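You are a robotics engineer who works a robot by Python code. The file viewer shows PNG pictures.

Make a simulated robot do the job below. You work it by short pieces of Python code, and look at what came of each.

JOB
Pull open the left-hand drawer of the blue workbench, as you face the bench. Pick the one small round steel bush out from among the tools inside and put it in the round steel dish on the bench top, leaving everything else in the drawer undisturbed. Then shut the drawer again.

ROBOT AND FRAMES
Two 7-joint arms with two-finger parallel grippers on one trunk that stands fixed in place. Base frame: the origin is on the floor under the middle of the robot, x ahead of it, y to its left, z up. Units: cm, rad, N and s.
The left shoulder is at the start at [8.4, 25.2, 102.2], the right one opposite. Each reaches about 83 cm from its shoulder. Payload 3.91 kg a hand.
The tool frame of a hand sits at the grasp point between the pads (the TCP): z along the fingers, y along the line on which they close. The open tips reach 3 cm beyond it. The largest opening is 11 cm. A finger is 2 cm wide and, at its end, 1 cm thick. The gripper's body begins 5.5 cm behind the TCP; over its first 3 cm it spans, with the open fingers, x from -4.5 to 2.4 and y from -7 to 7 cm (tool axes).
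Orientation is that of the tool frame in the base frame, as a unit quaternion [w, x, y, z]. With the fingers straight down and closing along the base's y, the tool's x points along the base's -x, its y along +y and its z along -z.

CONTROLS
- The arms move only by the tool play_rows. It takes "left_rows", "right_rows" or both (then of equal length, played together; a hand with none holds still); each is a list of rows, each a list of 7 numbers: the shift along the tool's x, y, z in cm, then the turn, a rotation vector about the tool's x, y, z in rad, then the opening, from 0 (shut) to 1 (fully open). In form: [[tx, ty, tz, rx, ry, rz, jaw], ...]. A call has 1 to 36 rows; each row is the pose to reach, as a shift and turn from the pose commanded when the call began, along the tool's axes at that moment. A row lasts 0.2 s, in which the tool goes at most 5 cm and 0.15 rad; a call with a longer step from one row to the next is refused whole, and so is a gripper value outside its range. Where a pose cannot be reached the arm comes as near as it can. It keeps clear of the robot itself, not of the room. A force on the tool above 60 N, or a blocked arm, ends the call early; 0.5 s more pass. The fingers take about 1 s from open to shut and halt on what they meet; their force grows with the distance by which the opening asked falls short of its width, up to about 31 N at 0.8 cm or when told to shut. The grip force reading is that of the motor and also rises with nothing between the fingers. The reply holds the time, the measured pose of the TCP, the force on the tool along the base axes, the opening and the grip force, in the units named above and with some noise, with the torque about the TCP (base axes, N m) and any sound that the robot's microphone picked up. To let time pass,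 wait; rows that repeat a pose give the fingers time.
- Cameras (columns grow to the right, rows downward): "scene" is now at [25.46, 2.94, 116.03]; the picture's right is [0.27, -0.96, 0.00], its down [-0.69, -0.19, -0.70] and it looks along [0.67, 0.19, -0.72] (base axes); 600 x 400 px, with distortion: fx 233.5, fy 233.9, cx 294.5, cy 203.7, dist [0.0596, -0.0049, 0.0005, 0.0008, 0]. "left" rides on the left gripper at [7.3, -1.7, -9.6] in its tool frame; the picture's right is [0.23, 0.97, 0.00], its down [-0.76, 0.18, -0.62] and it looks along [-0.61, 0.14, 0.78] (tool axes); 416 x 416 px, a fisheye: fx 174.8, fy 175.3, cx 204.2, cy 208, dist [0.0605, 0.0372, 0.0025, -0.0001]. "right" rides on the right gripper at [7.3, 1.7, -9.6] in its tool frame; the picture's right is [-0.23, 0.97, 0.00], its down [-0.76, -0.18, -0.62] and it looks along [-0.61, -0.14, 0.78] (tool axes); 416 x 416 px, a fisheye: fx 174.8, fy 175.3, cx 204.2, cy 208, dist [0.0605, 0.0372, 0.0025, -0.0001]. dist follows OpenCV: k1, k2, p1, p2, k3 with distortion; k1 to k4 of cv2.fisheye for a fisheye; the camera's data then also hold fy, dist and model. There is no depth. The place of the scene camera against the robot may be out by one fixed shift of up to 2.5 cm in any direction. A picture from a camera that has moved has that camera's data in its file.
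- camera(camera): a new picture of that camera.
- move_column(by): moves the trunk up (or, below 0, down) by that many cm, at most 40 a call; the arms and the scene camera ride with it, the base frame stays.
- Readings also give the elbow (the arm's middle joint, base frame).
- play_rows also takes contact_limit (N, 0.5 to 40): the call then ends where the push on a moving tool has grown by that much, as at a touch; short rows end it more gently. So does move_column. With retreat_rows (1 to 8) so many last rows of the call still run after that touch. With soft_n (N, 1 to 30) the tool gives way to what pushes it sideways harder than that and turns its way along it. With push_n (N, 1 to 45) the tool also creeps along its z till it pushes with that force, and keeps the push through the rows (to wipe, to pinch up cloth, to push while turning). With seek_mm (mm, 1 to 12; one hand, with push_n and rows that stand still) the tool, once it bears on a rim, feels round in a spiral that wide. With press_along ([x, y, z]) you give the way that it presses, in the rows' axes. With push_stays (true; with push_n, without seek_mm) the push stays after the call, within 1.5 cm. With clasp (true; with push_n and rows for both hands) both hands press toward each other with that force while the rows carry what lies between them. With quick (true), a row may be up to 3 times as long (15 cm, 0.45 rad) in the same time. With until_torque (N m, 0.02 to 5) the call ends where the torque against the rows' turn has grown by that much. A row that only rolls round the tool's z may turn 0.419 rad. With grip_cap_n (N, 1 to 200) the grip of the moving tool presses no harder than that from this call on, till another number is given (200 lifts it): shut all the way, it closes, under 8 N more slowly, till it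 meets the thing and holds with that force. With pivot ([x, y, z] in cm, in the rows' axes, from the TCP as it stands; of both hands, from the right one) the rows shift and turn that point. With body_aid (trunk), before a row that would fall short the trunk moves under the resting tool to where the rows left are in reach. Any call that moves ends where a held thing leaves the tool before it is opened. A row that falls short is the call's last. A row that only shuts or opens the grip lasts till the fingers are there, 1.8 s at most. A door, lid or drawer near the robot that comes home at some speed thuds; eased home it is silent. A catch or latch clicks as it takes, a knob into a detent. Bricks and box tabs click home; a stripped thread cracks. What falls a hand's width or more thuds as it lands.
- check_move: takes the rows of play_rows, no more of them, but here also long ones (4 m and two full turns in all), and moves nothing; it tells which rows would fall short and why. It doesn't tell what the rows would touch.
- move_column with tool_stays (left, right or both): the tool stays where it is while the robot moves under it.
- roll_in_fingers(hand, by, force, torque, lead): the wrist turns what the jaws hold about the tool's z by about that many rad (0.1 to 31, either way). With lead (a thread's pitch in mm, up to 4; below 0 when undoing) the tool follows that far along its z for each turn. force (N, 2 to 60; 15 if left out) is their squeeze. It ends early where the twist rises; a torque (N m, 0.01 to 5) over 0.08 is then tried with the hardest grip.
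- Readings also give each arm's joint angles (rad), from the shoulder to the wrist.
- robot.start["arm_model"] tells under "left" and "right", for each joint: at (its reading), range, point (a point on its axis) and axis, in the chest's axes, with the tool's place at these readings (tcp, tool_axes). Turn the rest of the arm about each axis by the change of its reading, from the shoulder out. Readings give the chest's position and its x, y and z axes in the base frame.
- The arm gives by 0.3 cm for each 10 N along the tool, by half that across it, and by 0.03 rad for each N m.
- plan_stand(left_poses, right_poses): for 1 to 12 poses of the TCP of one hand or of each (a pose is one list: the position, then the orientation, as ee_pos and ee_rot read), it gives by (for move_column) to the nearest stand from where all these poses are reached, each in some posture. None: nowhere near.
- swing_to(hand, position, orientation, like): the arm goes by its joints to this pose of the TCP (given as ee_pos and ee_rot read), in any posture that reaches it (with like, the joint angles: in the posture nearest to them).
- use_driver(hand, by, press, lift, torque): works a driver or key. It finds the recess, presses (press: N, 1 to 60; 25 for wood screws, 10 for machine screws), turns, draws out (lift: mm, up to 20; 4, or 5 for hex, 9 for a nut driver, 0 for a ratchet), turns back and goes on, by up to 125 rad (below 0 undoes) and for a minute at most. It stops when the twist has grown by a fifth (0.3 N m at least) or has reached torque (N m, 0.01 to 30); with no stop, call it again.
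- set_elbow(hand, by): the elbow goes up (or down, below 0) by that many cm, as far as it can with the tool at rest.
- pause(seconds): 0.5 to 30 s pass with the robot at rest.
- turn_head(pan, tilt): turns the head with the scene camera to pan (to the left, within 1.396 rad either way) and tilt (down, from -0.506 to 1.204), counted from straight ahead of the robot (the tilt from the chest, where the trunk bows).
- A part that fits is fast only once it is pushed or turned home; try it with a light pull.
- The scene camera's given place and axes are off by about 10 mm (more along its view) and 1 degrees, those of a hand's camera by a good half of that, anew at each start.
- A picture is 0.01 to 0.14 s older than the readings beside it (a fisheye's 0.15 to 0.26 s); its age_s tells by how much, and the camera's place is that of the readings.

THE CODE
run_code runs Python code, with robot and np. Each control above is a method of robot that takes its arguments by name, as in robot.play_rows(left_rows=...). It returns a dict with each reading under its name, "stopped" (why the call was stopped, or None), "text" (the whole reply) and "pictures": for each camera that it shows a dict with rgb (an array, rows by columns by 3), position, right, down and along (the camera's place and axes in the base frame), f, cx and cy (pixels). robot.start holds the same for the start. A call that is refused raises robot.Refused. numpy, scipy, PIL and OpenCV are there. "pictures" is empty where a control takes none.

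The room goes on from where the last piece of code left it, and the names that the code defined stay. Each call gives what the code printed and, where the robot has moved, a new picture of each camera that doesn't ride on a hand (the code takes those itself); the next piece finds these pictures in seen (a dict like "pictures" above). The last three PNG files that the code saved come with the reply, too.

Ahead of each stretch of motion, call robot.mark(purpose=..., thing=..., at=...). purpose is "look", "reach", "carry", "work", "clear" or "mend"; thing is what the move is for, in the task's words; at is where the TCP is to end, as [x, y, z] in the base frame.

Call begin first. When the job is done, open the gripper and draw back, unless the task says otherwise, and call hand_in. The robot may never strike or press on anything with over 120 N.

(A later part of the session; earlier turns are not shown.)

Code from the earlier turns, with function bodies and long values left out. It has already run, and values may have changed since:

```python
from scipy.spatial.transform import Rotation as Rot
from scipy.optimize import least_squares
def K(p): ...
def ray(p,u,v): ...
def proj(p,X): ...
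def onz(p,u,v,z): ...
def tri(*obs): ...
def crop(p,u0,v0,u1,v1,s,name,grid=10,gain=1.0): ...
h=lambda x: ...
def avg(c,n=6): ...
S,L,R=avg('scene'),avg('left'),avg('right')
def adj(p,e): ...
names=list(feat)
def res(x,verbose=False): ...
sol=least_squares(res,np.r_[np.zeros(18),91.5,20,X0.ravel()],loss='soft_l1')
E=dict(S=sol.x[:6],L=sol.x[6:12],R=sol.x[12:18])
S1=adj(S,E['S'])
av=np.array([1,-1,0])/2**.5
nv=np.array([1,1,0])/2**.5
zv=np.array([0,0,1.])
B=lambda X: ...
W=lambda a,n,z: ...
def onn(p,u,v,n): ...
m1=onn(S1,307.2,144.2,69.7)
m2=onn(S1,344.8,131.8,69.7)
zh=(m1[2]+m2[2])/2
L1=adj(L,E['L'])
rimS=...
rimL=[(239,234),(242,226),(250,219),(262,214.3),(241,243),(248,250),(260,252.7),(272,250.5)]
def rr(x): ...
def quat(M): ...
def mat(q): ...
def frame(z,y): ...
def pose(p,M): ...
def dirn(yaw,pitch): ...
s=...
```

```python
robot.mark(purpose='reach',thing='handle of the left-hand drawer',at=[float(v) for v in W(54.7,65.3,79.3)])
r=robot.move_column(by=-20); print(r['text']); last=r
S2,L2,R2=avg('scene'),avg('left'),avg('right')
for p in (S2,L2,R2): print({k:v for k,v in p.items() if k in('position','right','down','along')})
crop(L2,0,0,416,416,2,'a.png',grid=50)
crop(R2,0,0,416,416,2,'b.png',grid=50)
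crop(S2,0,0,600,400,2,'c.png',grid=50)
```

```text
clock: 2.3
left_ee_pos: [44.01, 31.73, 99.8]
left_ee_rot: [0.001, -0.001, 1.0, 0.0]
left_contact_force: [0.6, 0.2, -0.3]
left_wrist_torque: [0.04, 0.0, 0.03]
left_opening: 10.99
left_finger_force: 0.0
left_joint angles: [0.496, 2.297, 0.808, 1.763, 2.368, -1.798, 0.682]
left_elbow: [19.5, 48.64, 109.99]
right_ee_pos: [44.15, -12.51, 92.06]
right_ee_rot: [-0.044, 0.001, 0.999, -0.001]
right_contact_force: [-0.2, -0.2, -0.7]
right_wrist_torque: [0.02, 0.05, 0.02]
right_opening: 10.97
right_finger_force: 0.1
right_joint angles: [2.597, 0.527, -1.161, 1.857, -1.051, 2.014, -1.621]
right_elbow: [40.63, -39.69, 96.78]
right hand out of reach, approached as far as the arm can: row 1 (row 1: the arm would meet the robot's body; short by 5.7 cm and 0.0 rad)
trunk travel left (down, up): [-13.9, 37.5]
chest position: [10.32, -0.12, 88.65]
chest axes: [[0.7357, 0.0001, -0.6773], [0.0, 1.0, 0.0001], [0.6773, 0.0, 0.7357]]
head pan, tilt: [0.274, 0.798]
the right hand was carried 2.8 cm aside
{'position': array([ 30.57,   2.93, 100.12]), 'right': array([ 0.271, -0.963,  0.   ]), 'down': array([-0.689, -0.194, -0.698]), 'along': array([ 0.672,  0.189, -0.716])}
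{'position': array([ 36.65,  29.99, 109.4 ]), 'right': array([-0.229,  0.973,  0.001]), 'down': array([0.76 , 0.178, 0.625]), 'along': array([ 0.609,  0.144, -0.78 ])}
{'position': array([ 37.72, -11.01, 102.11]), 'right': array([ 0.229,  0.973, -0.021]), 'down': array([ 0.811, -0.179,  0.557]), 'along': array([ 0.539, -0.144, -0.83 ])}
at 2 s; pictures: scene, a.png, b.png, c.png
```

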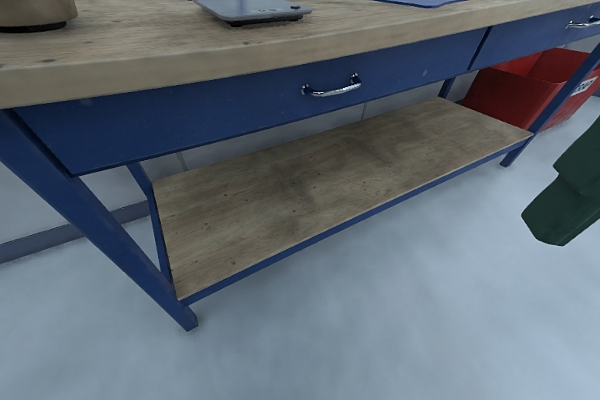

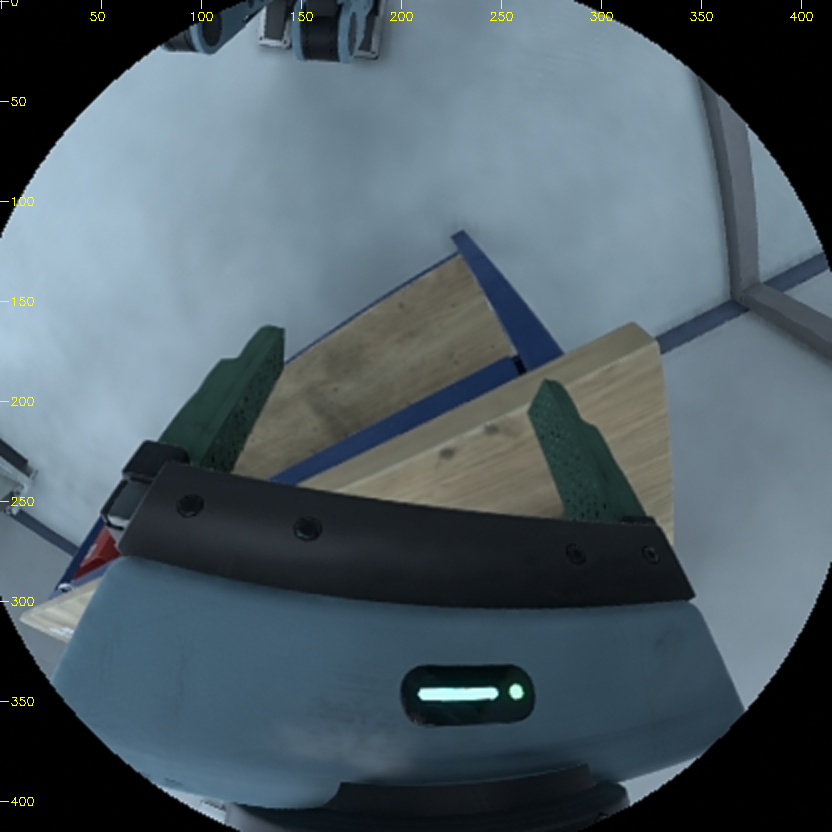

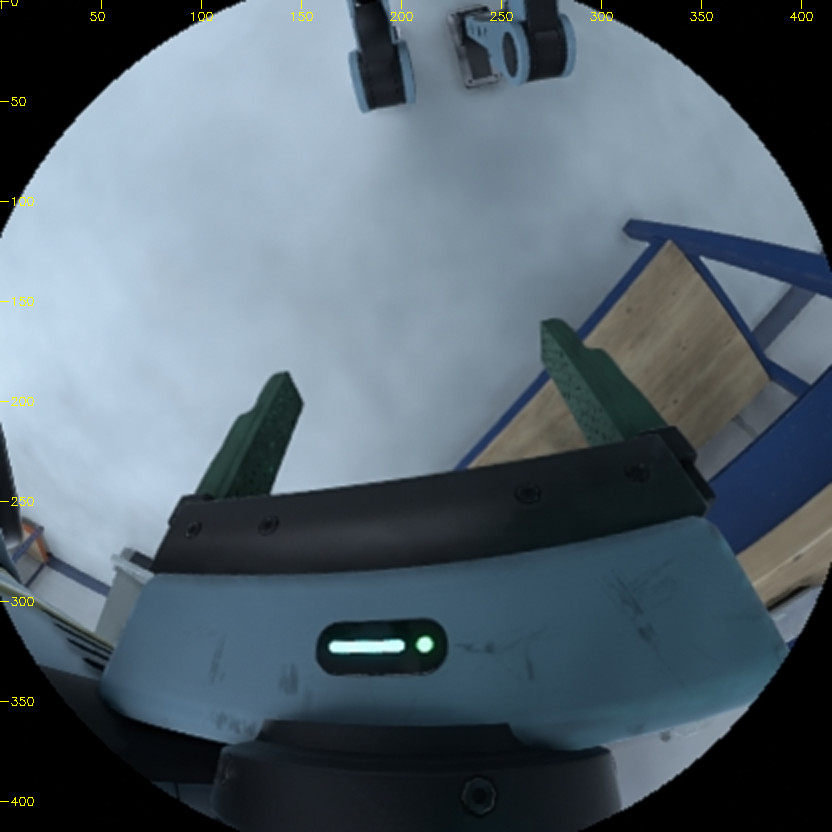

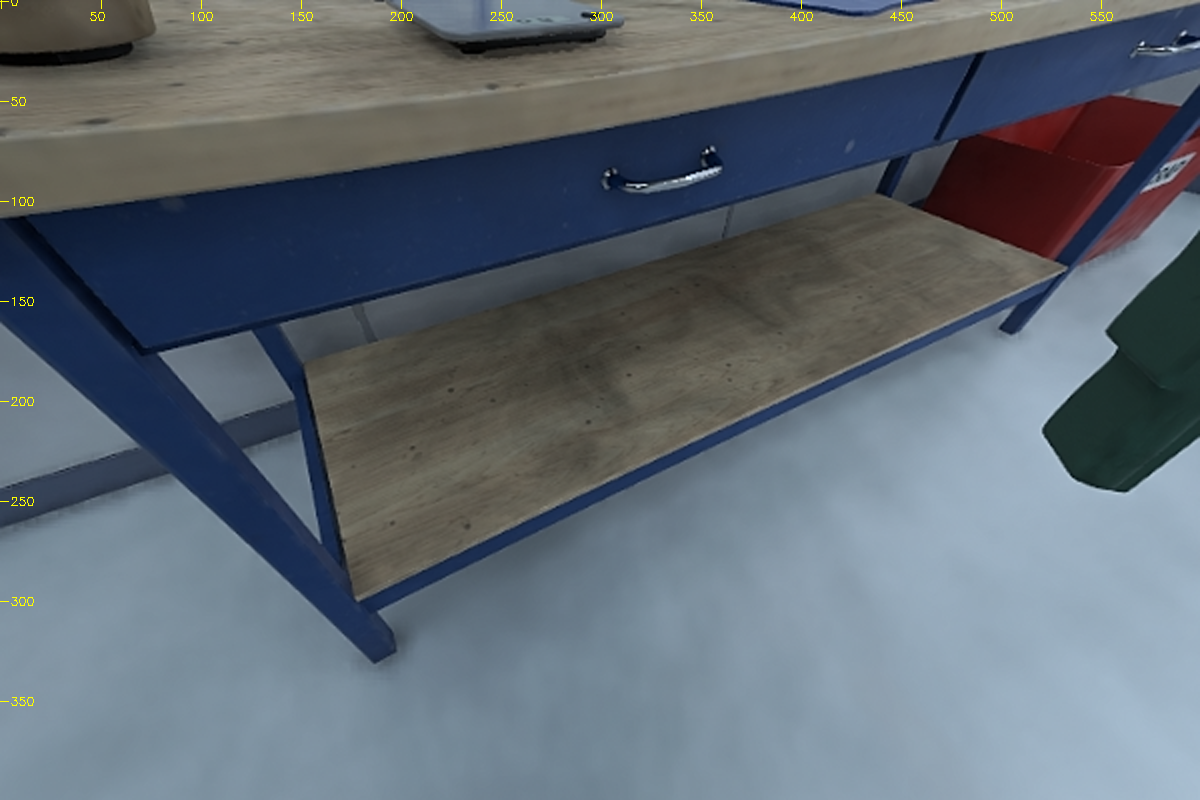

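```python
S21=adj(S2,E['S'])
crop(S2,285,60,375,110,12,'a.png',gain=1.4)
Xs=dict(zip(names,sol.x[20:].reshape(-1,3)))
for n in ['k2','dbl','s1','s2','f1']: print(n,proj(S21,Xs[n]),proj(adj(L2,E['L']),Xs[n]))
print(B(tri((S1,307.2,144.2),(S21,304.7,89.5))[0]),B(tri((S1,344.8,131.8),(S21,354,78))[0]))
def cur(hand,r=None):
    r=r or last; return np.array(r[hand+'_ee_pos']),mat(r[hand+'_ee_rot'])
def torows(p0,M0,path):
    return [[float(v) for v in list(M0.T@(p-p0))+list(Rot.from_matrix(M0.T@M).as_rotvec())+[j]] for p,M,j in path]
def lin(p0,M0,j0,p1,M1,j1,ds=3.5,dr=.12,n=None,ease=True):
    rv=Rot.from_matrix(M0.T@M1).as_rotvec()
    n=n or max(1,int(np.ceil(max(np.linalg.norm(p1-p0)/ds,np.linalg.norm(rv)/dr)*(1.25 if ease else 1))))
    out=[]
    for i in range(1,n+1):
        t=i/n
        if ease: t=.5*t+.5*(3*t*t-2*t**3)
        out.append((p0+(p1-p0)*t,M0@Rot.from_rotvec(rv*t).as_matrix(),j0+(j1-j0)*t))
    return out
p0,M0=cur('right')
for yaw in [45,38,30]:
  for s in [1,-1]:
    M=frame(dirn(yaw,0),[0,0,s])
    path=lin(p0,M0,1,W(54.7,56,79.3),M,.5)+[(W(54.7,n,79.3),M,.5) for n in (60,63,65,66,60,50,40,35,30)]
    r=robot.check_move(right_rows=torows(p0,M0,path)); print(yaw,s,len(path),r['text'])
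```

```text
k2 [[50.523 62.601]] [[223.413 224.213]]
dbl [[ 72.606 174.968]] [[253.437 175.111]]
s1 [[233.307 262.895]] [[200.35  151.301]]
s2 [[195.734 261.4  ]] [[226.429 151.605]]
f1 [[187.244 330.918]] [[230.846 113.815]]
[47.957 69.235 79.562] [61.096 69.583 79.468]
45 1 28 every row is in reach
Traceback (most recent call last):
  File "code9", line 25, in <module>
    r=robot.check_move(right_rows=torows(p0,M0,path)); print(yaw,s,len(path),r['text'])
Refused: the rows must be a list of 1 to 36 entries
at 2 s; pictures: scene, a.png
```

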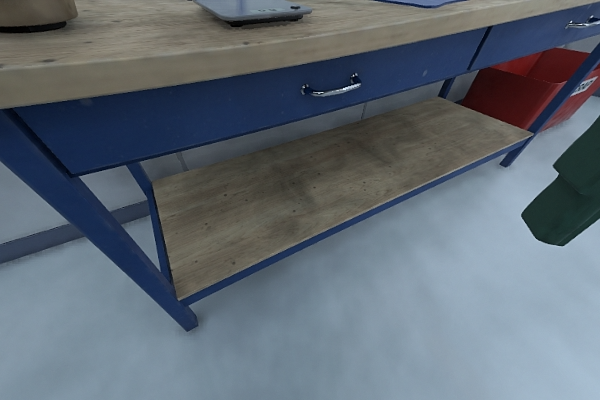

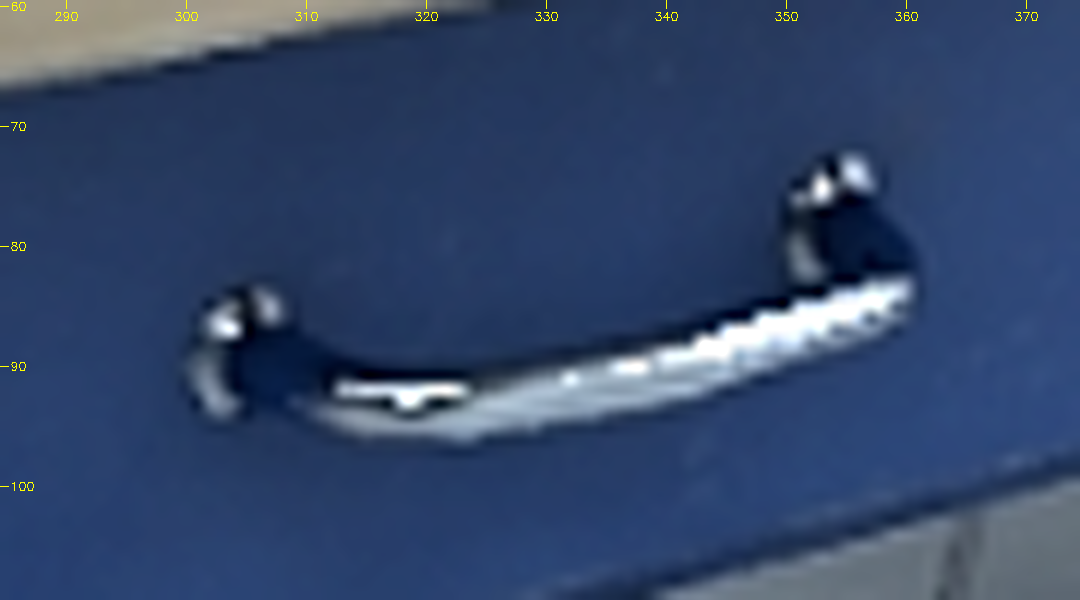

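```python
Mh=frame(nv,[0,0,1])
pre=W(54.6,57,79.4)
path=lin(p0,M0,1,pre,Mh,.5)
robot.mark(purpose='reach',thing='handle of the left-hand drawer',at=[float(v) for v in W(54.6,65.2,79.4)])
last=robot.play_rows(right_rows=torows(p0,M0,path)); print(last['text'])
R3,S3=avg('right'),avg('scene')
crop(R3,0,0,416,416,2,'a.png',grid=50,gain=1.2)
crop(R3,130,110,290,270,6,'b.png',gain=1.4)
crop(S3,280,50,480,200,5,'c.png',gain=1.4)
R31=adj(R3,E['R'])
print(proj(R31,[W(48.1,69.5,79.45),W(61.1,69.5,79.45),W(54.6,65.9,79.45)]))
```

```text
clock: 6.7
left_ee_pos: [44.03, 31.77, 99.67]
left_ee_rot: [0.0, -0.001, 1.0, 0.0]
left_contact_force: [0.1, -0.4, 0.9]
left_wrist_torque: [-0.01, -0.03, 0.02]
left_opening: 10.99
left_finger_force: 0.0
left_joint angles: [0.492, 2.297, 0.806, 1.765, 2.367, -1.794, 0.682]
left_elbow: [20.04, 48.53, 109.78]
right_ee_pos: [78.94, 1.77, 79.27]
right_ee_rot: [0.272, 0.27, 0.651, 0.655]
right_contact_force: [0.0, -1.2, 0.0]
right_wrist_torque: [-0.02, -0.02, -0.04]
right_opening: 5.45
right_finger_force: 0.1
right_joint angles: [1.881, 0.272, -1.061, 1.225, -2.157, 0.183, -1.515]
right_elbow: [42.38, -31.44, 75.09]
right joints allow a turn about the tool's z of: [3.665, -2.269]
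trunk travel left (down, up): [-13.9, 37.5]
chest position: [10.33, 0.05, 88.79]
chest axes: [[0.7359, 0.0, -0.6771], [0.0, 1.0, 0.0], [0.6771, 0.0, 0.7359]]
head pan, tilt: [0.274, 0.798]
[[194.356  98.087]
 [215.904 189.143]
 [207.007 158.6  ]]
at 7 s; pictures: scene, a.png, b.png, c.png
```

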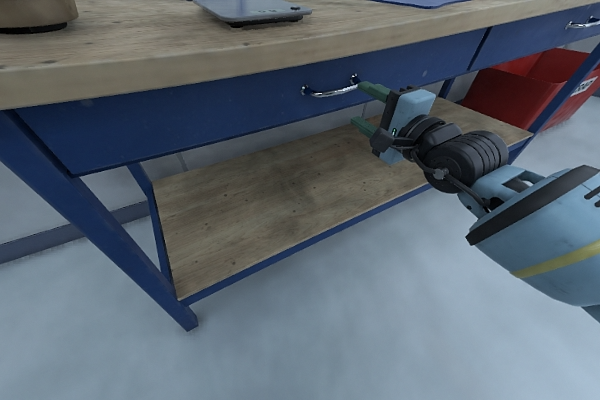

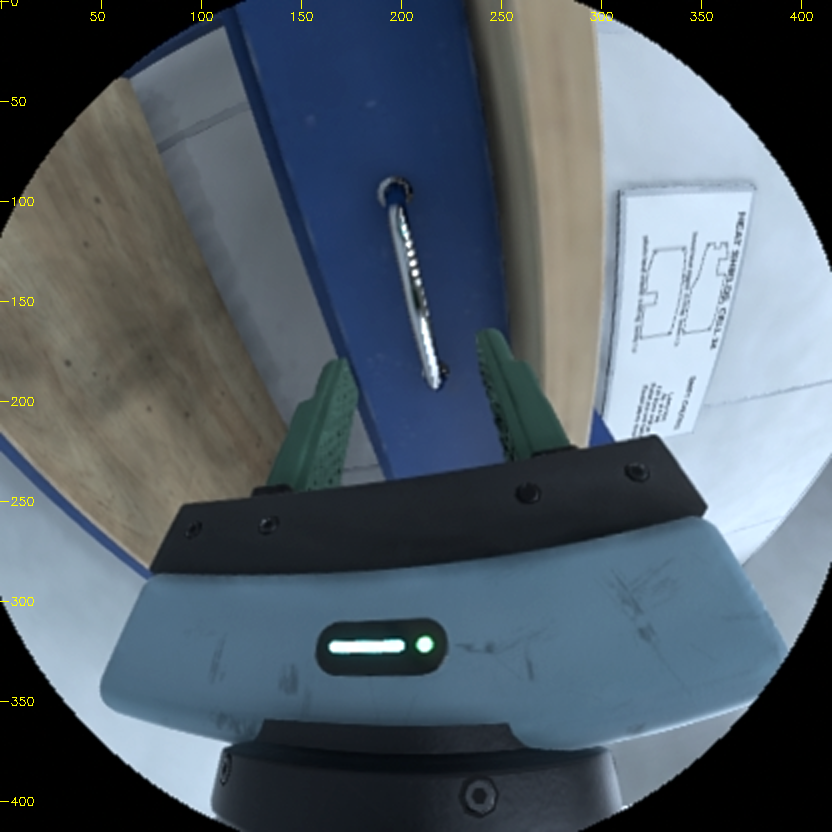

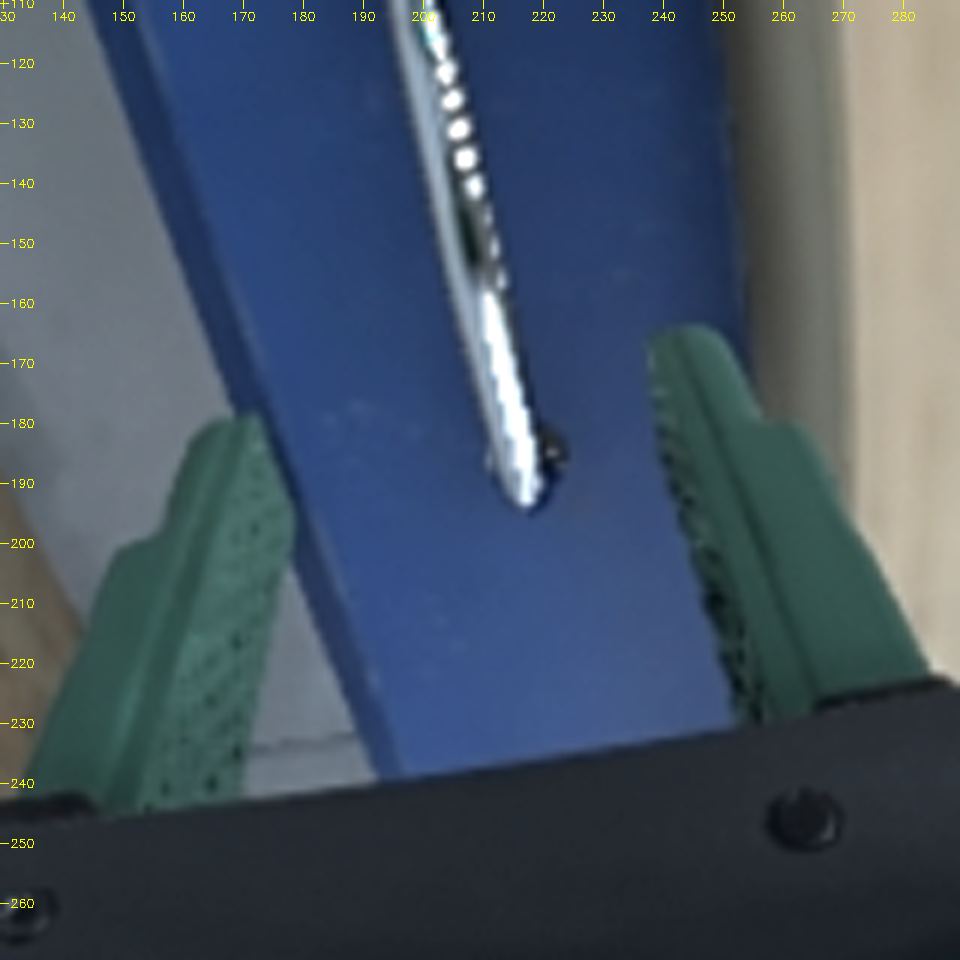

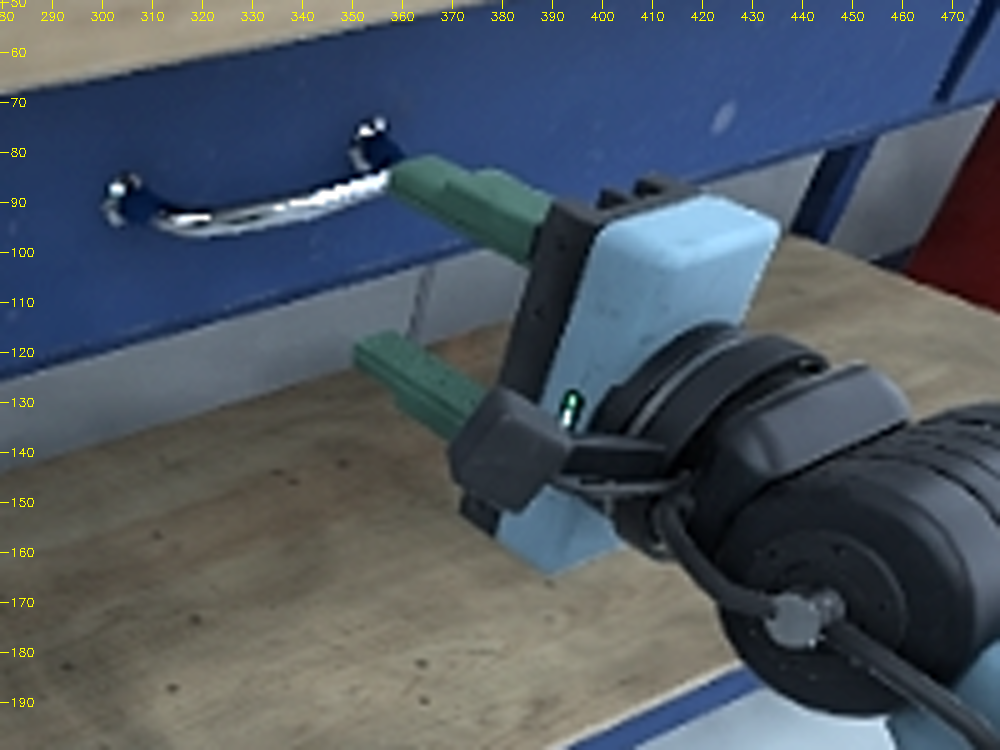

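```python
S31=adj(S3,E['S'])
pc,Mc=cur('right')
tips=[pc+Mc@np.array(v) for v in [(1,2.72,3),(-1,2.72,3),(1,-2.72,3),(-1,-2.72,3)]]
print(proj(S31,tips)); print(proj(R31,tips)); print(proj(R3,tips))
for o in [((S1,307.2,144.2),(S21,304.5,88.8),(R31,196.7,96)),((S1,344.8,131.8),(S21,354,77.8),(R31,217,186))]:
    X,e=tri(*o); print(B(X),e)
for uv in [(320,93),(330,92),(337,90.5),(345,88.3)]: print(B(onz(S21,*uv,79.55)))
for uv in [(316,148),(325,147),(333,144.7),(341,141.6)]: print(B(onz(S1,*uv,79.55)))
```

```text
[[357.056  86.542]
 [365.547  84.412]
 [351.349 115.47 ]
 [359.162 113.177]]
[[236.445 168.199]
 [239.27  188.731]
 [172.283 181.229]
 [179.377 199.995]]
[[235.683 166.091]
 [238.742 187.092]
 [170.313 179.873]
 [177.786 198.967]]
[47.861 69.083 79.749] [0.06, 0.06, 0.07]
[60.529 69.083 79.776] [0.09, 0.13, 0.16]
[49.742 66.202 79.55 ]
[51.788 65.613 79.55 ]
[53.475 65.527 79.55 ]
[55.597 65.628 79.55 ]
[49.069 66.512 79.55 ]
[51.44  65.734 79.55 ]
[53.969 65.601 79.55 ]
[56.8   65.791 79.55 ]
at 7 s; pictures: none, as the robot has not moved
```

```python
g=W(54.25,64.9,79.72)
p0,M0=cur('right')
path=lin(p0,M0,.5,g,Mh,.4,n=5)
robot.mark(purpose='reach',thing='handle of the left-hand drawer',at=[float(v) for v in g])
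last=robot.play_rows(right_rows=torows(p0,M0,path)); print(last['text'])
R4=avg('right',3);S4=avg('scene',3)
crop(R4,110,60,310,260,5,'b.png',gain=1.4)
crop(S4,280,50,420,150,7,'c.png',gain=1.4)
```

```text
clock: 8.2
left_ee_pos: [44.02, 31.76, 99.68]
left_ee_rot: [0.0, -0.001, 1.0, 0.0]
left_contact_force: [-0.6, -0.3, -0.8]
left_wrist_torque: [0.0, -0.03, 0.0]
left_opening: 10.99
left_finger_force: 0.0
left_joint angles: [0.492, 2.297, 0.806, 1.765, 2.367, -1.794, 0.682]
left_elbow: [20.04, 48.53, 109.78]
right_ee_pos: [84.37, 7.35, 79.96]
right_ee_rot: [0.27, 0.272, 0.652, 0.654]
right_contact_force: [0.1, -0.4, -0.3]
right_wrist_torque: [-0.01, 0.04, 0.02]
right_opening: 4.56
right_finger_force: 0.1
right_joint angles: [2.29, -0.007, -1.885, 0.665, -1.904, -0.251, -1.014]
right_elbow: [45.38, -22.0, 85.28]
right joints allow a turn about the tool's z of: [4.014, -2.443]
trunk travel left (down, up): [-13.9, 37.5]
chest position: [10.32, 0.03, 88.79]
chest axes: [[0.7359, 0.0001, -0.6771], [0.0, 1.0, 0.0002], [0.6771, -0.0001, 0.7359]]
head pan, tilt: [0.274, 0.798]
at 8 s; pictures: scene, b.png, c.png
```

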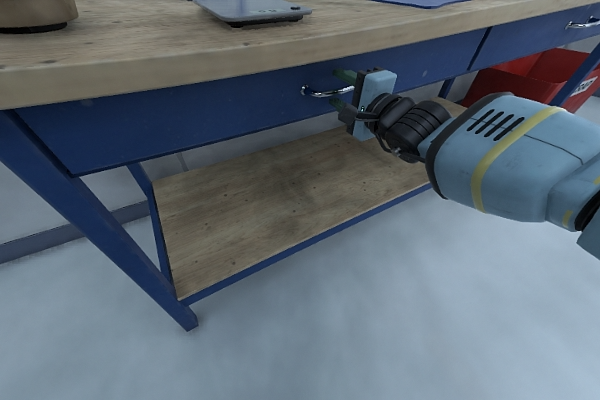

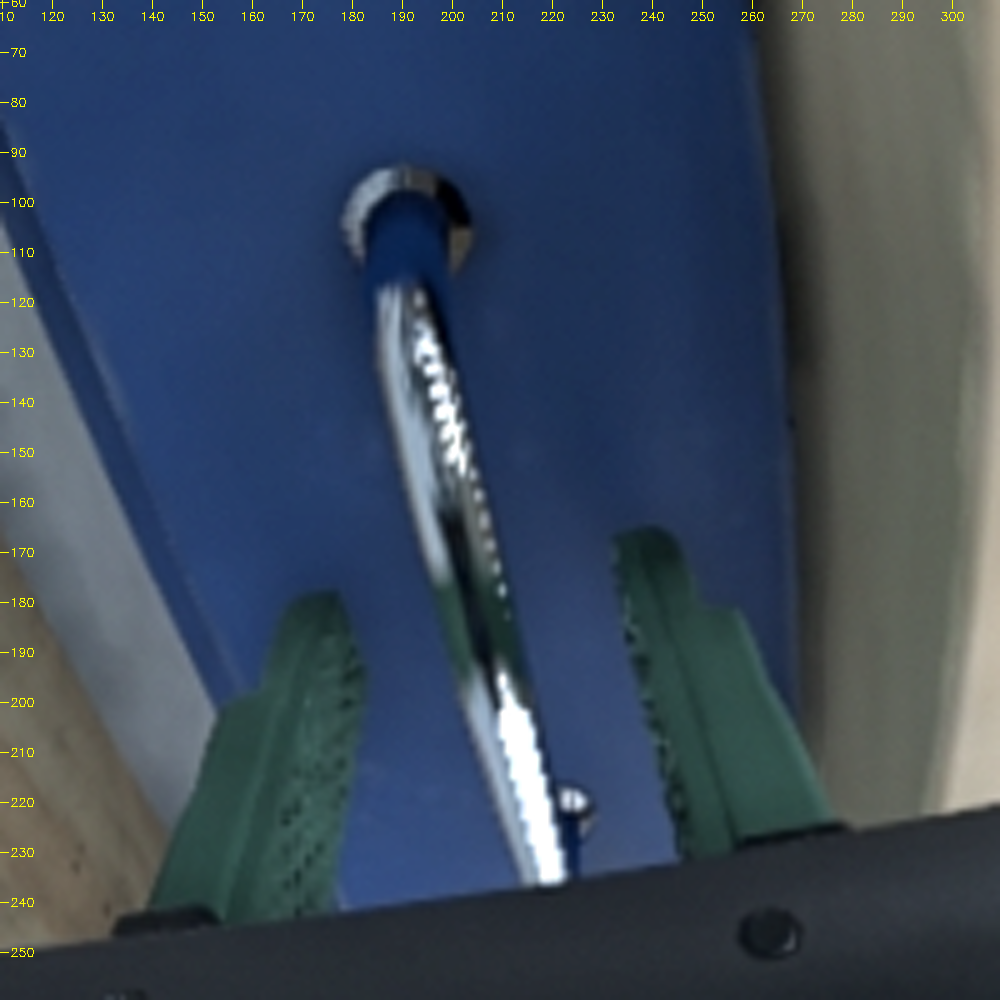

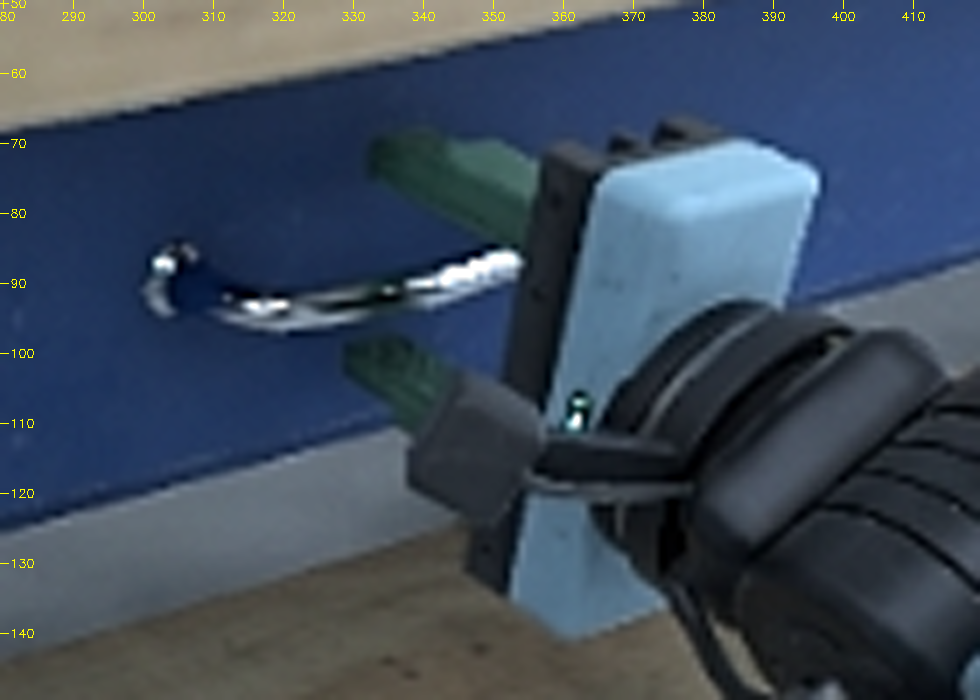

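```python
last=robot.play_rows(right_rows=[[0,-0.1,0,0,0,0,0]]); print(last['text'])
grip0=cur('right')
if 0.4<last['right_opening']<1.6:
    D=30;N=24
    robot.mark(purpose='work',thing='left-hand drawer',at=[float(v) for v in grip0[0]-nv*D])
    p0,M0=grip0
    path=[(p0-nv*D*(3*t*t-2*t**3),M0,0) for t in np.arange(1,N+1)/N]
    last=robot.play_rows(right_rows=torows(p0,M0,path),soft_n=8); print(last['text'])
    print(B(grip0[0]),B(cur('right')[0]))
    S5,L5,R5=avg('scene'),avg('left'),avg('right',2)
    crop(R5,0,0,416,416,2,'a.png',grid=50,gain=1.2)
    crop(L5,0,0,416,416,2.5,'b.png',grid=50,gain=1.2)
    crop(S5,0,0,600,400,2,'c.png',grid=50,gain=1.2)
```

```text
clock: 8.9
left_ee_pos: [44.02, 31.78, 99.67]
left_ee_rot: [0.0, -0.001, 1.0, 0.0]
left_contact_force: [-0.4, 0.1, 0.2]
left_wrist_torque: [-0.02, 0.0, 0.01]
left_opening: 10.99
left_finger_force: 0.1
left_joint angles: [0.492, 2.297, 0.806, 1.765, 2.367, -1.794, 0.682]
left_elbow: [20.04, 48.53, 109.78]
right_ee_pos: [84.29, 7.27, 79.82]
right_ee_rot: [0.27, 0.272, 0.652, 0.654]
right_contact_force: [1.9, 2.1, 4.4]
right_wrist_torque: [0.0, 0.02, -0.1]
right_opening: 1.14
right_finger_force: 31.4
right_joint angles: [2.285, -0.003, -1.871, 0.674, -1.899, -0.246, -1.031]
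right_elbow: [45.07, -22.23, 85.53]
right joints allow a turn about the tool's z of: [4.014, -2.443]
trunk travel left (down, up): [-13.9, 37.5]
chest position: [10.32, 0.05, 88.79]
chest axes: [[0.736, 0.0, -0.677], [0.0, 1.0, -0.0001], [0.677, 0.0, 0.736]]
head pan, tilt: [0.274, 0.798]
clock: 14.1
left_ee_pos: [44.04, 31.8, 99.66]
left_ee_rot: [0.0, -0.001, 1.0, 0.0]
left_contact_force: [0.0, 0.3, 1.0]
left_wrist_torque: [-0.04, 0.03, 0.01]
left_opening: 10.99
left_finger_force: 0.1
left_joint angles: [0.492, 2.297, 0.806, 1.765, 2.367, -1.794, 0.682]
left_elbow: [20.04, 48.53, 109.78]
right_ee_pos: [63.11, -13.77, 79.81]
right_ee_rot: [0.27, 0.271, 0.655, 0.652]
right_contact_force: [2.4, 4.4, 0.8]
right_wrist_torque: [-0.02, 0.0, -0.11]
right_opening: 1.1
right_finger_force: 31.2
right_joint angles: [1.421, 0.805, -0.674, 2.044, -2.278, 0.391, -1.349]
right_elbow: [29.14, -47.78, 69.43]
right joints allow a turn about the tool's z of: [4.712, -2.443]
trunk travel left (down, up): [-13.9, 37.5]
chest position: [10.34, 0.08, 88.79]
chest axes: [[0.7358, -0.0002, -0.6772], [0.0, 1.0, -0.0003], [0.6772, 0.0002, 0.7358]]
head pan, tilt: [0.274, 0.798]
[54.461 64.743 79.82 ] [54.362 34.889 79.81 ]
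at 14 s; pictures: scene, a.png, b.png, c.png
```

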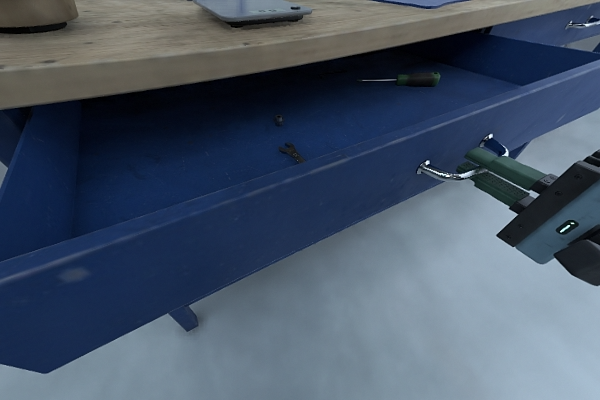

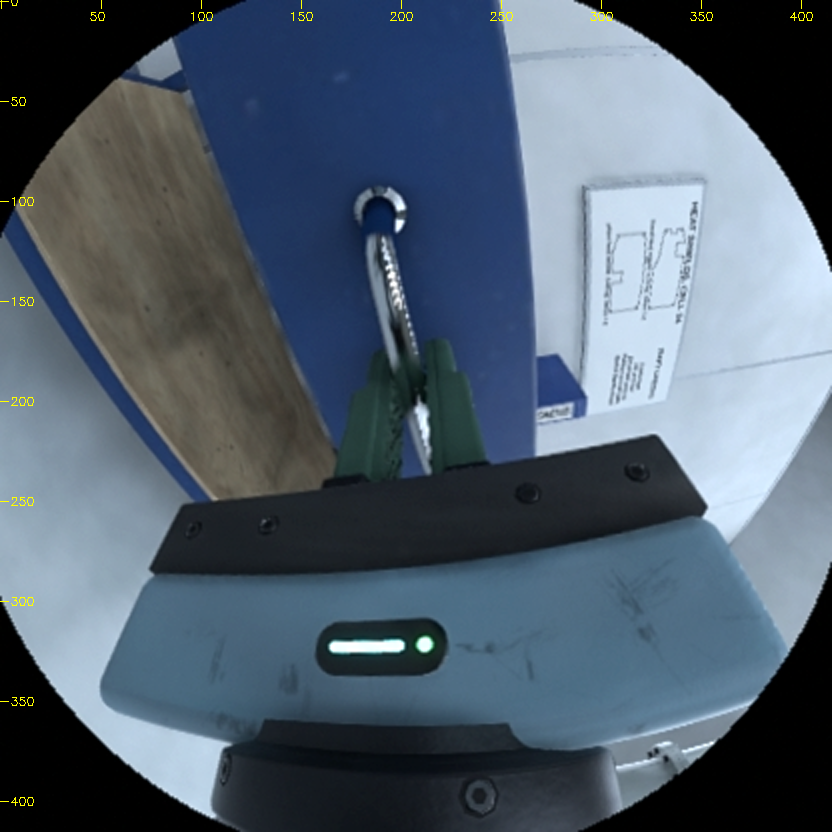

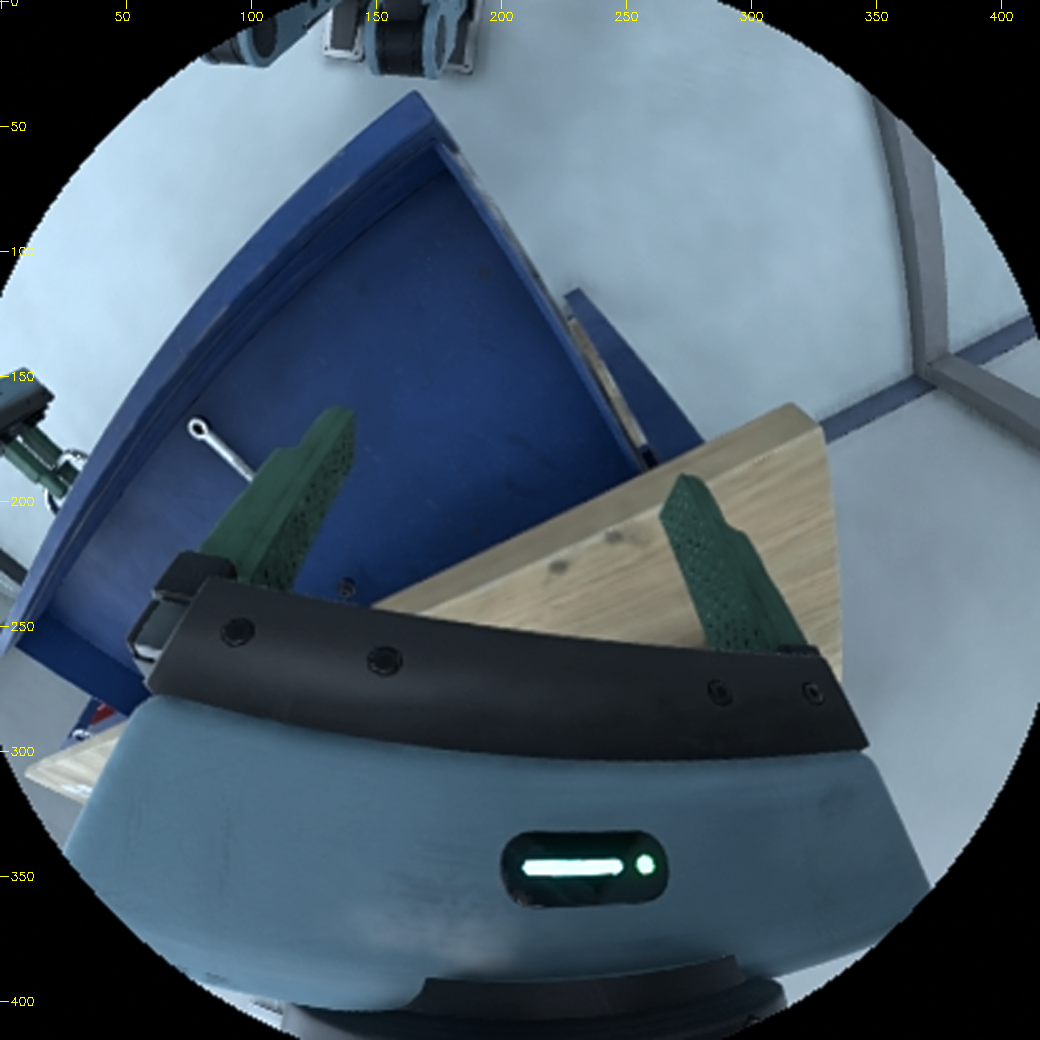

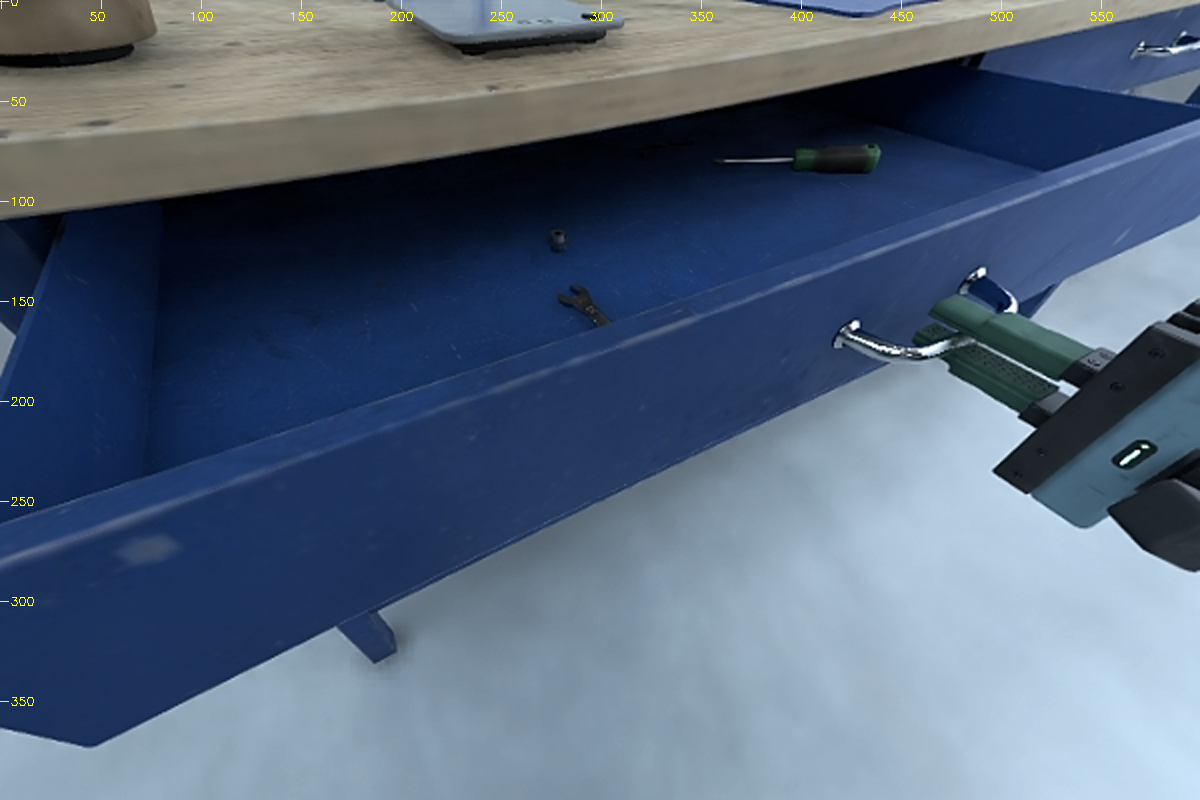

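```python
S5,L5=avg('scene',16),avg('left',16)
crop(S5,255,100,315,170,14,'a.png',gain=2.8)
crop(L5,115,215,165,255,20,'b.png',gain=2.2)
crop(S5,60,30,500,200,3,'c.png',grid=50,gain=4)
S51,L51=adj(S5,E['S']),adj(L5,E['L'])
X,e=tri((S51,278.5,119.5),(L51,138.3,235.5));print(X,B(X),e)
for uv in [(278.5,124),(283,146),(302,161),(358,80),(438,80),(74,236),(80,110)]: print(uv,B(onz(S51,*uv,75)))
print(B(onz(L51,79,171,75)))
```

```text
[78.57  19.525 74.759] [41.752 69.363 74.759] [0.2, 0.2]
(278.5, 124) [40.418 66.888 75.   ]
(283, 146) [37.474 59.174 75.   ]
(302, 161) [38.183 53.537 75.   ]
(358, 80) [70.511 78.121 75.   ]
(438, 80) [88.262 66.877 75.   ]
(74, 236) [ 6.764 53.465 75.   ]
(80, 110) [ 6.133 91.059 75.   ]
[39.007 44.862 75.   ]
at 14 s; pictures: a.png, b.png, c.png
```

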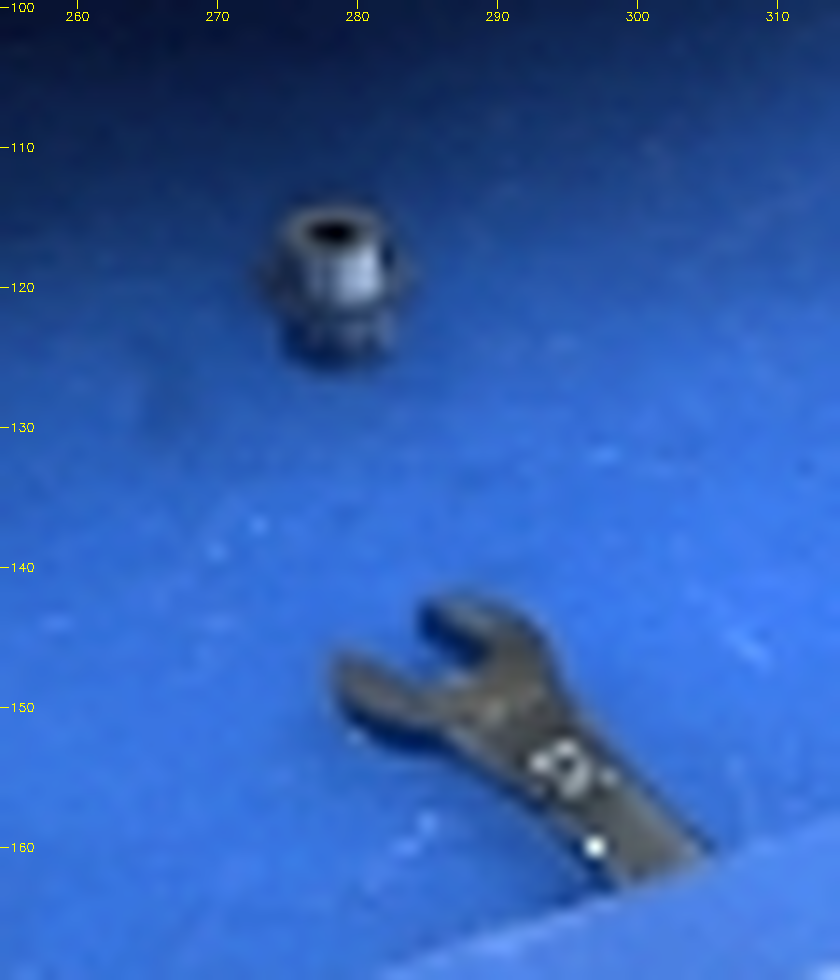

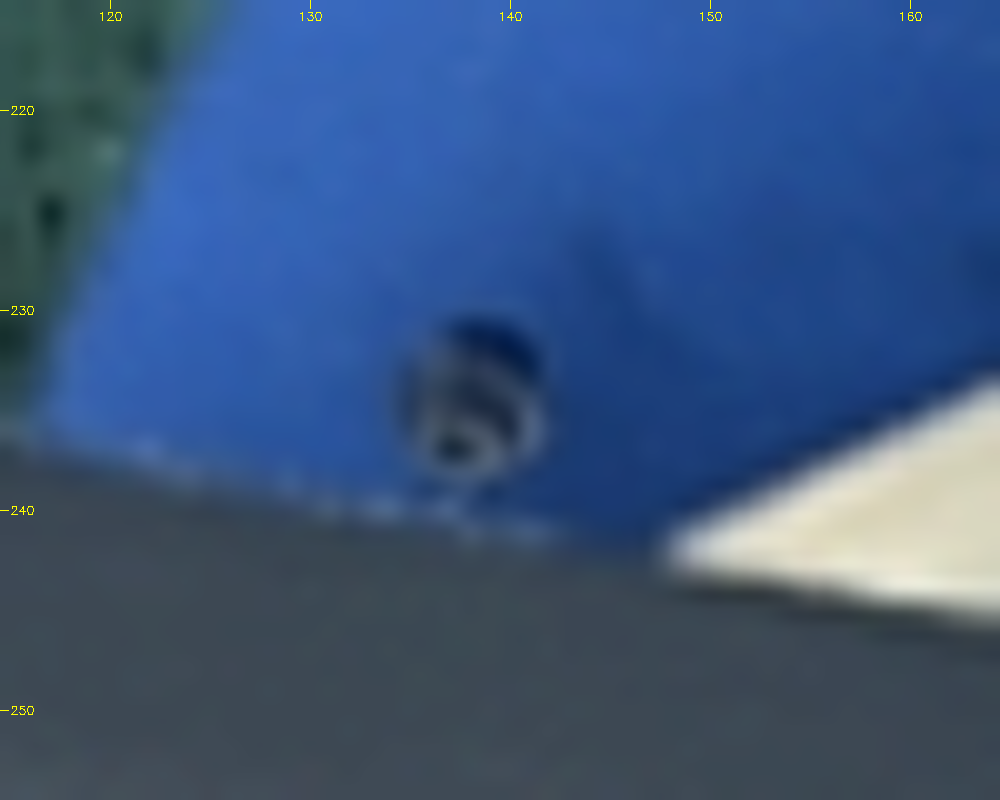

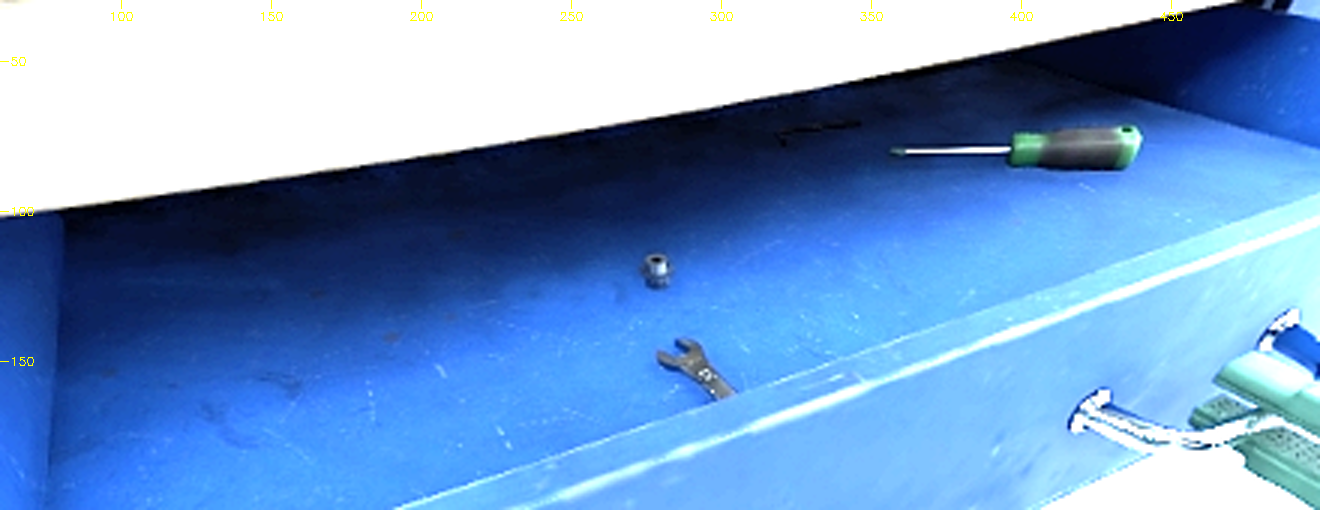

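```python
import time
def free(pt,tries):
    for hand,z in tries:
        z=np.array(z,float);z/=np.linalg.norm(z)
        for y in ([0,0,1],[0,0,-1],np.cross(z,[0,0,1]),-np.cross(z,[0,0,1])):
            M=frame(z,y)
            p0,M0=cur(hand)
            r=robot.check_move(**{hand+'_rows':torows(p0,M0,[(np.array(pt)-3*z,M,0)])})
            yield hand,z,r['text']
t=time.time()
for x in (28,22,16):
    for o in free([x,16,83],[('left',[-.7,-.7,0])]): print(x,o[2])
print(time.time()-t)
```

```text
28 left hand would fall short: row 1 (row 1: joint 5, 6 at its end (1 is at the shoulder); short by 12.3 cm and 1.257 rad; another posture of the arm reaches the last pose; with body_aid the robot looks for a place from which the rows are in reach)
28 left hand would fall short: row 1 (row 1: joint 1, 5 at its end (1 is at the shoulder); short by 4.6 cm and 0.314 rad; another posture of the arm reaches the last pose; with body_aid the robot looks for a place from which the rows are in reach)
28 left hand would fall short: row 1 (row 1: joint 1, 5 at its end (1 is at the shoulder); short by 4.3 cm and 0.297 rad; another posture of the arm reaches the last pose; with body_aid the robot looks for a place from which the rows are in reach)
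28 left hand would fall short: row 1 (row 1: joint 1, 5 at its end (1 is at the shoulder); short by 6.9 cm and 0.716 rad; another posture of the arm reaches the last pose; with body_aid the robot looks for a place from which the rows are in reach)
22 left hand would fall short: row 1 (row 1: joint 5, 6 at its end (1 is at the shoulder); short by 14.0 cm and 1.257 rad; the last pose is in reach with the trunk moved by 5.0 cm; with body_aid the robot looks for a place from which the rows are in reach)
22 left hand would fall short: row 1 (row 1: joint 1, 5 at its end (1 is at the shoulder); short by 7.3 cm and 0.419 rad; the last pose is in reach with the trunk moved by 5.0 cm; with body_aid the robot looks for a place from which the rows are in reach)
22 left hand would fall short: row 1 (row 1: joint 1, 5 at its end (1 is at the shoulder); short by 7.0 cm and 0.401 rad; the last pose is in reach with the trunk moved by 5.0 cm; with body_aid the robot looks for a place from which the rows are in reach)
22 left hand would fall short: row 1 (row 1: the arm would meet the robot's body; short by 6.1 cm and 0.541 rad; another posture of the arm reaches the last pose; with body_aid the robot looks for a place from which the rows are in reach)
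16 left hand would fall short: row 1 (row 1: joint 5, 6 at its end (1 is at the shoulder); short by 17.7 cm and 1.361 rad; the last pose is in reach with the trunk moved by 10.0 cm; with body_aid the robot looks for a place from which the rows are in reach)
16 left hand would fall short: row 1 (row 1: joint 5 at its end (1 is at the shoulder); short by 11.8 cm and 0.611 rad; the last pose is in reach with the trunk moved by 10.0 cm; with body_aid the robot looks for a place from which the rows are in reach)
16 left hand would fall short: row 1 (row 1: the arm would meet the robot's body; short by 12.2 cm and 0.628 rad; the last pose is in reach with the trunk moved by 10.0 cm; with body_aid the robot looks for a place from which the rows are in reach)
16 left hand would fall short: row 1 (row 1: the arm would meet the robot's body; short by 12.4 cm and 0.96 rad; the last pose is in reach with the trunk moved by 10.0 cm; with body_aid the robot looks for a place from which the rows are in reach)
6.971137762069702
at 14 s; pictures: scene
```

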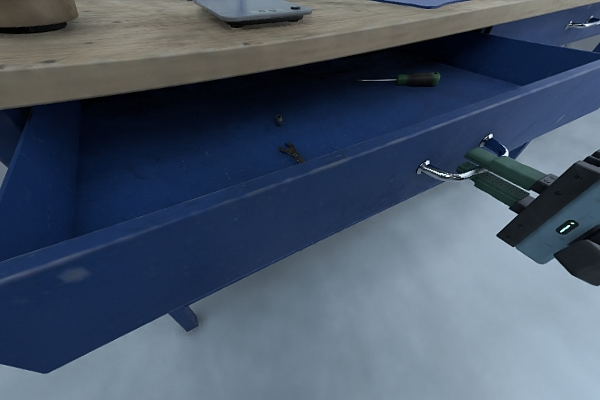

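```python
print('corner',B(onz(L51,166,37,86)),onz(L51,166,37,86),B(onn(S51,45,373,39.2)),B(onn(S51,250,195,39.2)),B(onz(S51,250,183,86)))
def ok(pt):
    for z in ([-.7,-.7,0],[-.4,-.9,0],[-.5,-.7,-.5],[-.5,-.7,.4]):
        z=np.array(z,float);z/=np.linalg.norm(z)
        for y in (-np.cross(z,[0,0,1]),[0,0,1],[0,0,-1],np.cross(z,[0,0,1])):
            M=frame(z,y);p0,M0=cur('left')
            t=robot.check_move(left_rows=torows(p0,M0,[(np.array(pt)-3*z,M,0)]))['text']
            if 'another posture' in t or 'every row' in t: return True
    return False
t=time.time()
for pt in [(20,16,85),(21,13,85),(25,9,85),(20,16,75)]:
    print(pt,ok(pt),time.time()-t)
    if time.time()-t>35: break
```

```text
corner [ 5.378 40.572 86.   ] [32.492 24.886 86.   ] [ 5.544 39.2   74.357] [24.552 39.2   85.469] [24.932 39.96  86.   ]
(20, 16, 85) False 7.748722553253174
(21, 13, 85) False 15.463552713394165
(25, 9, 85) False 23.98855423927307
(20, 16, 75) True 24.489888668060303
at 14 s; pictures: scene
```

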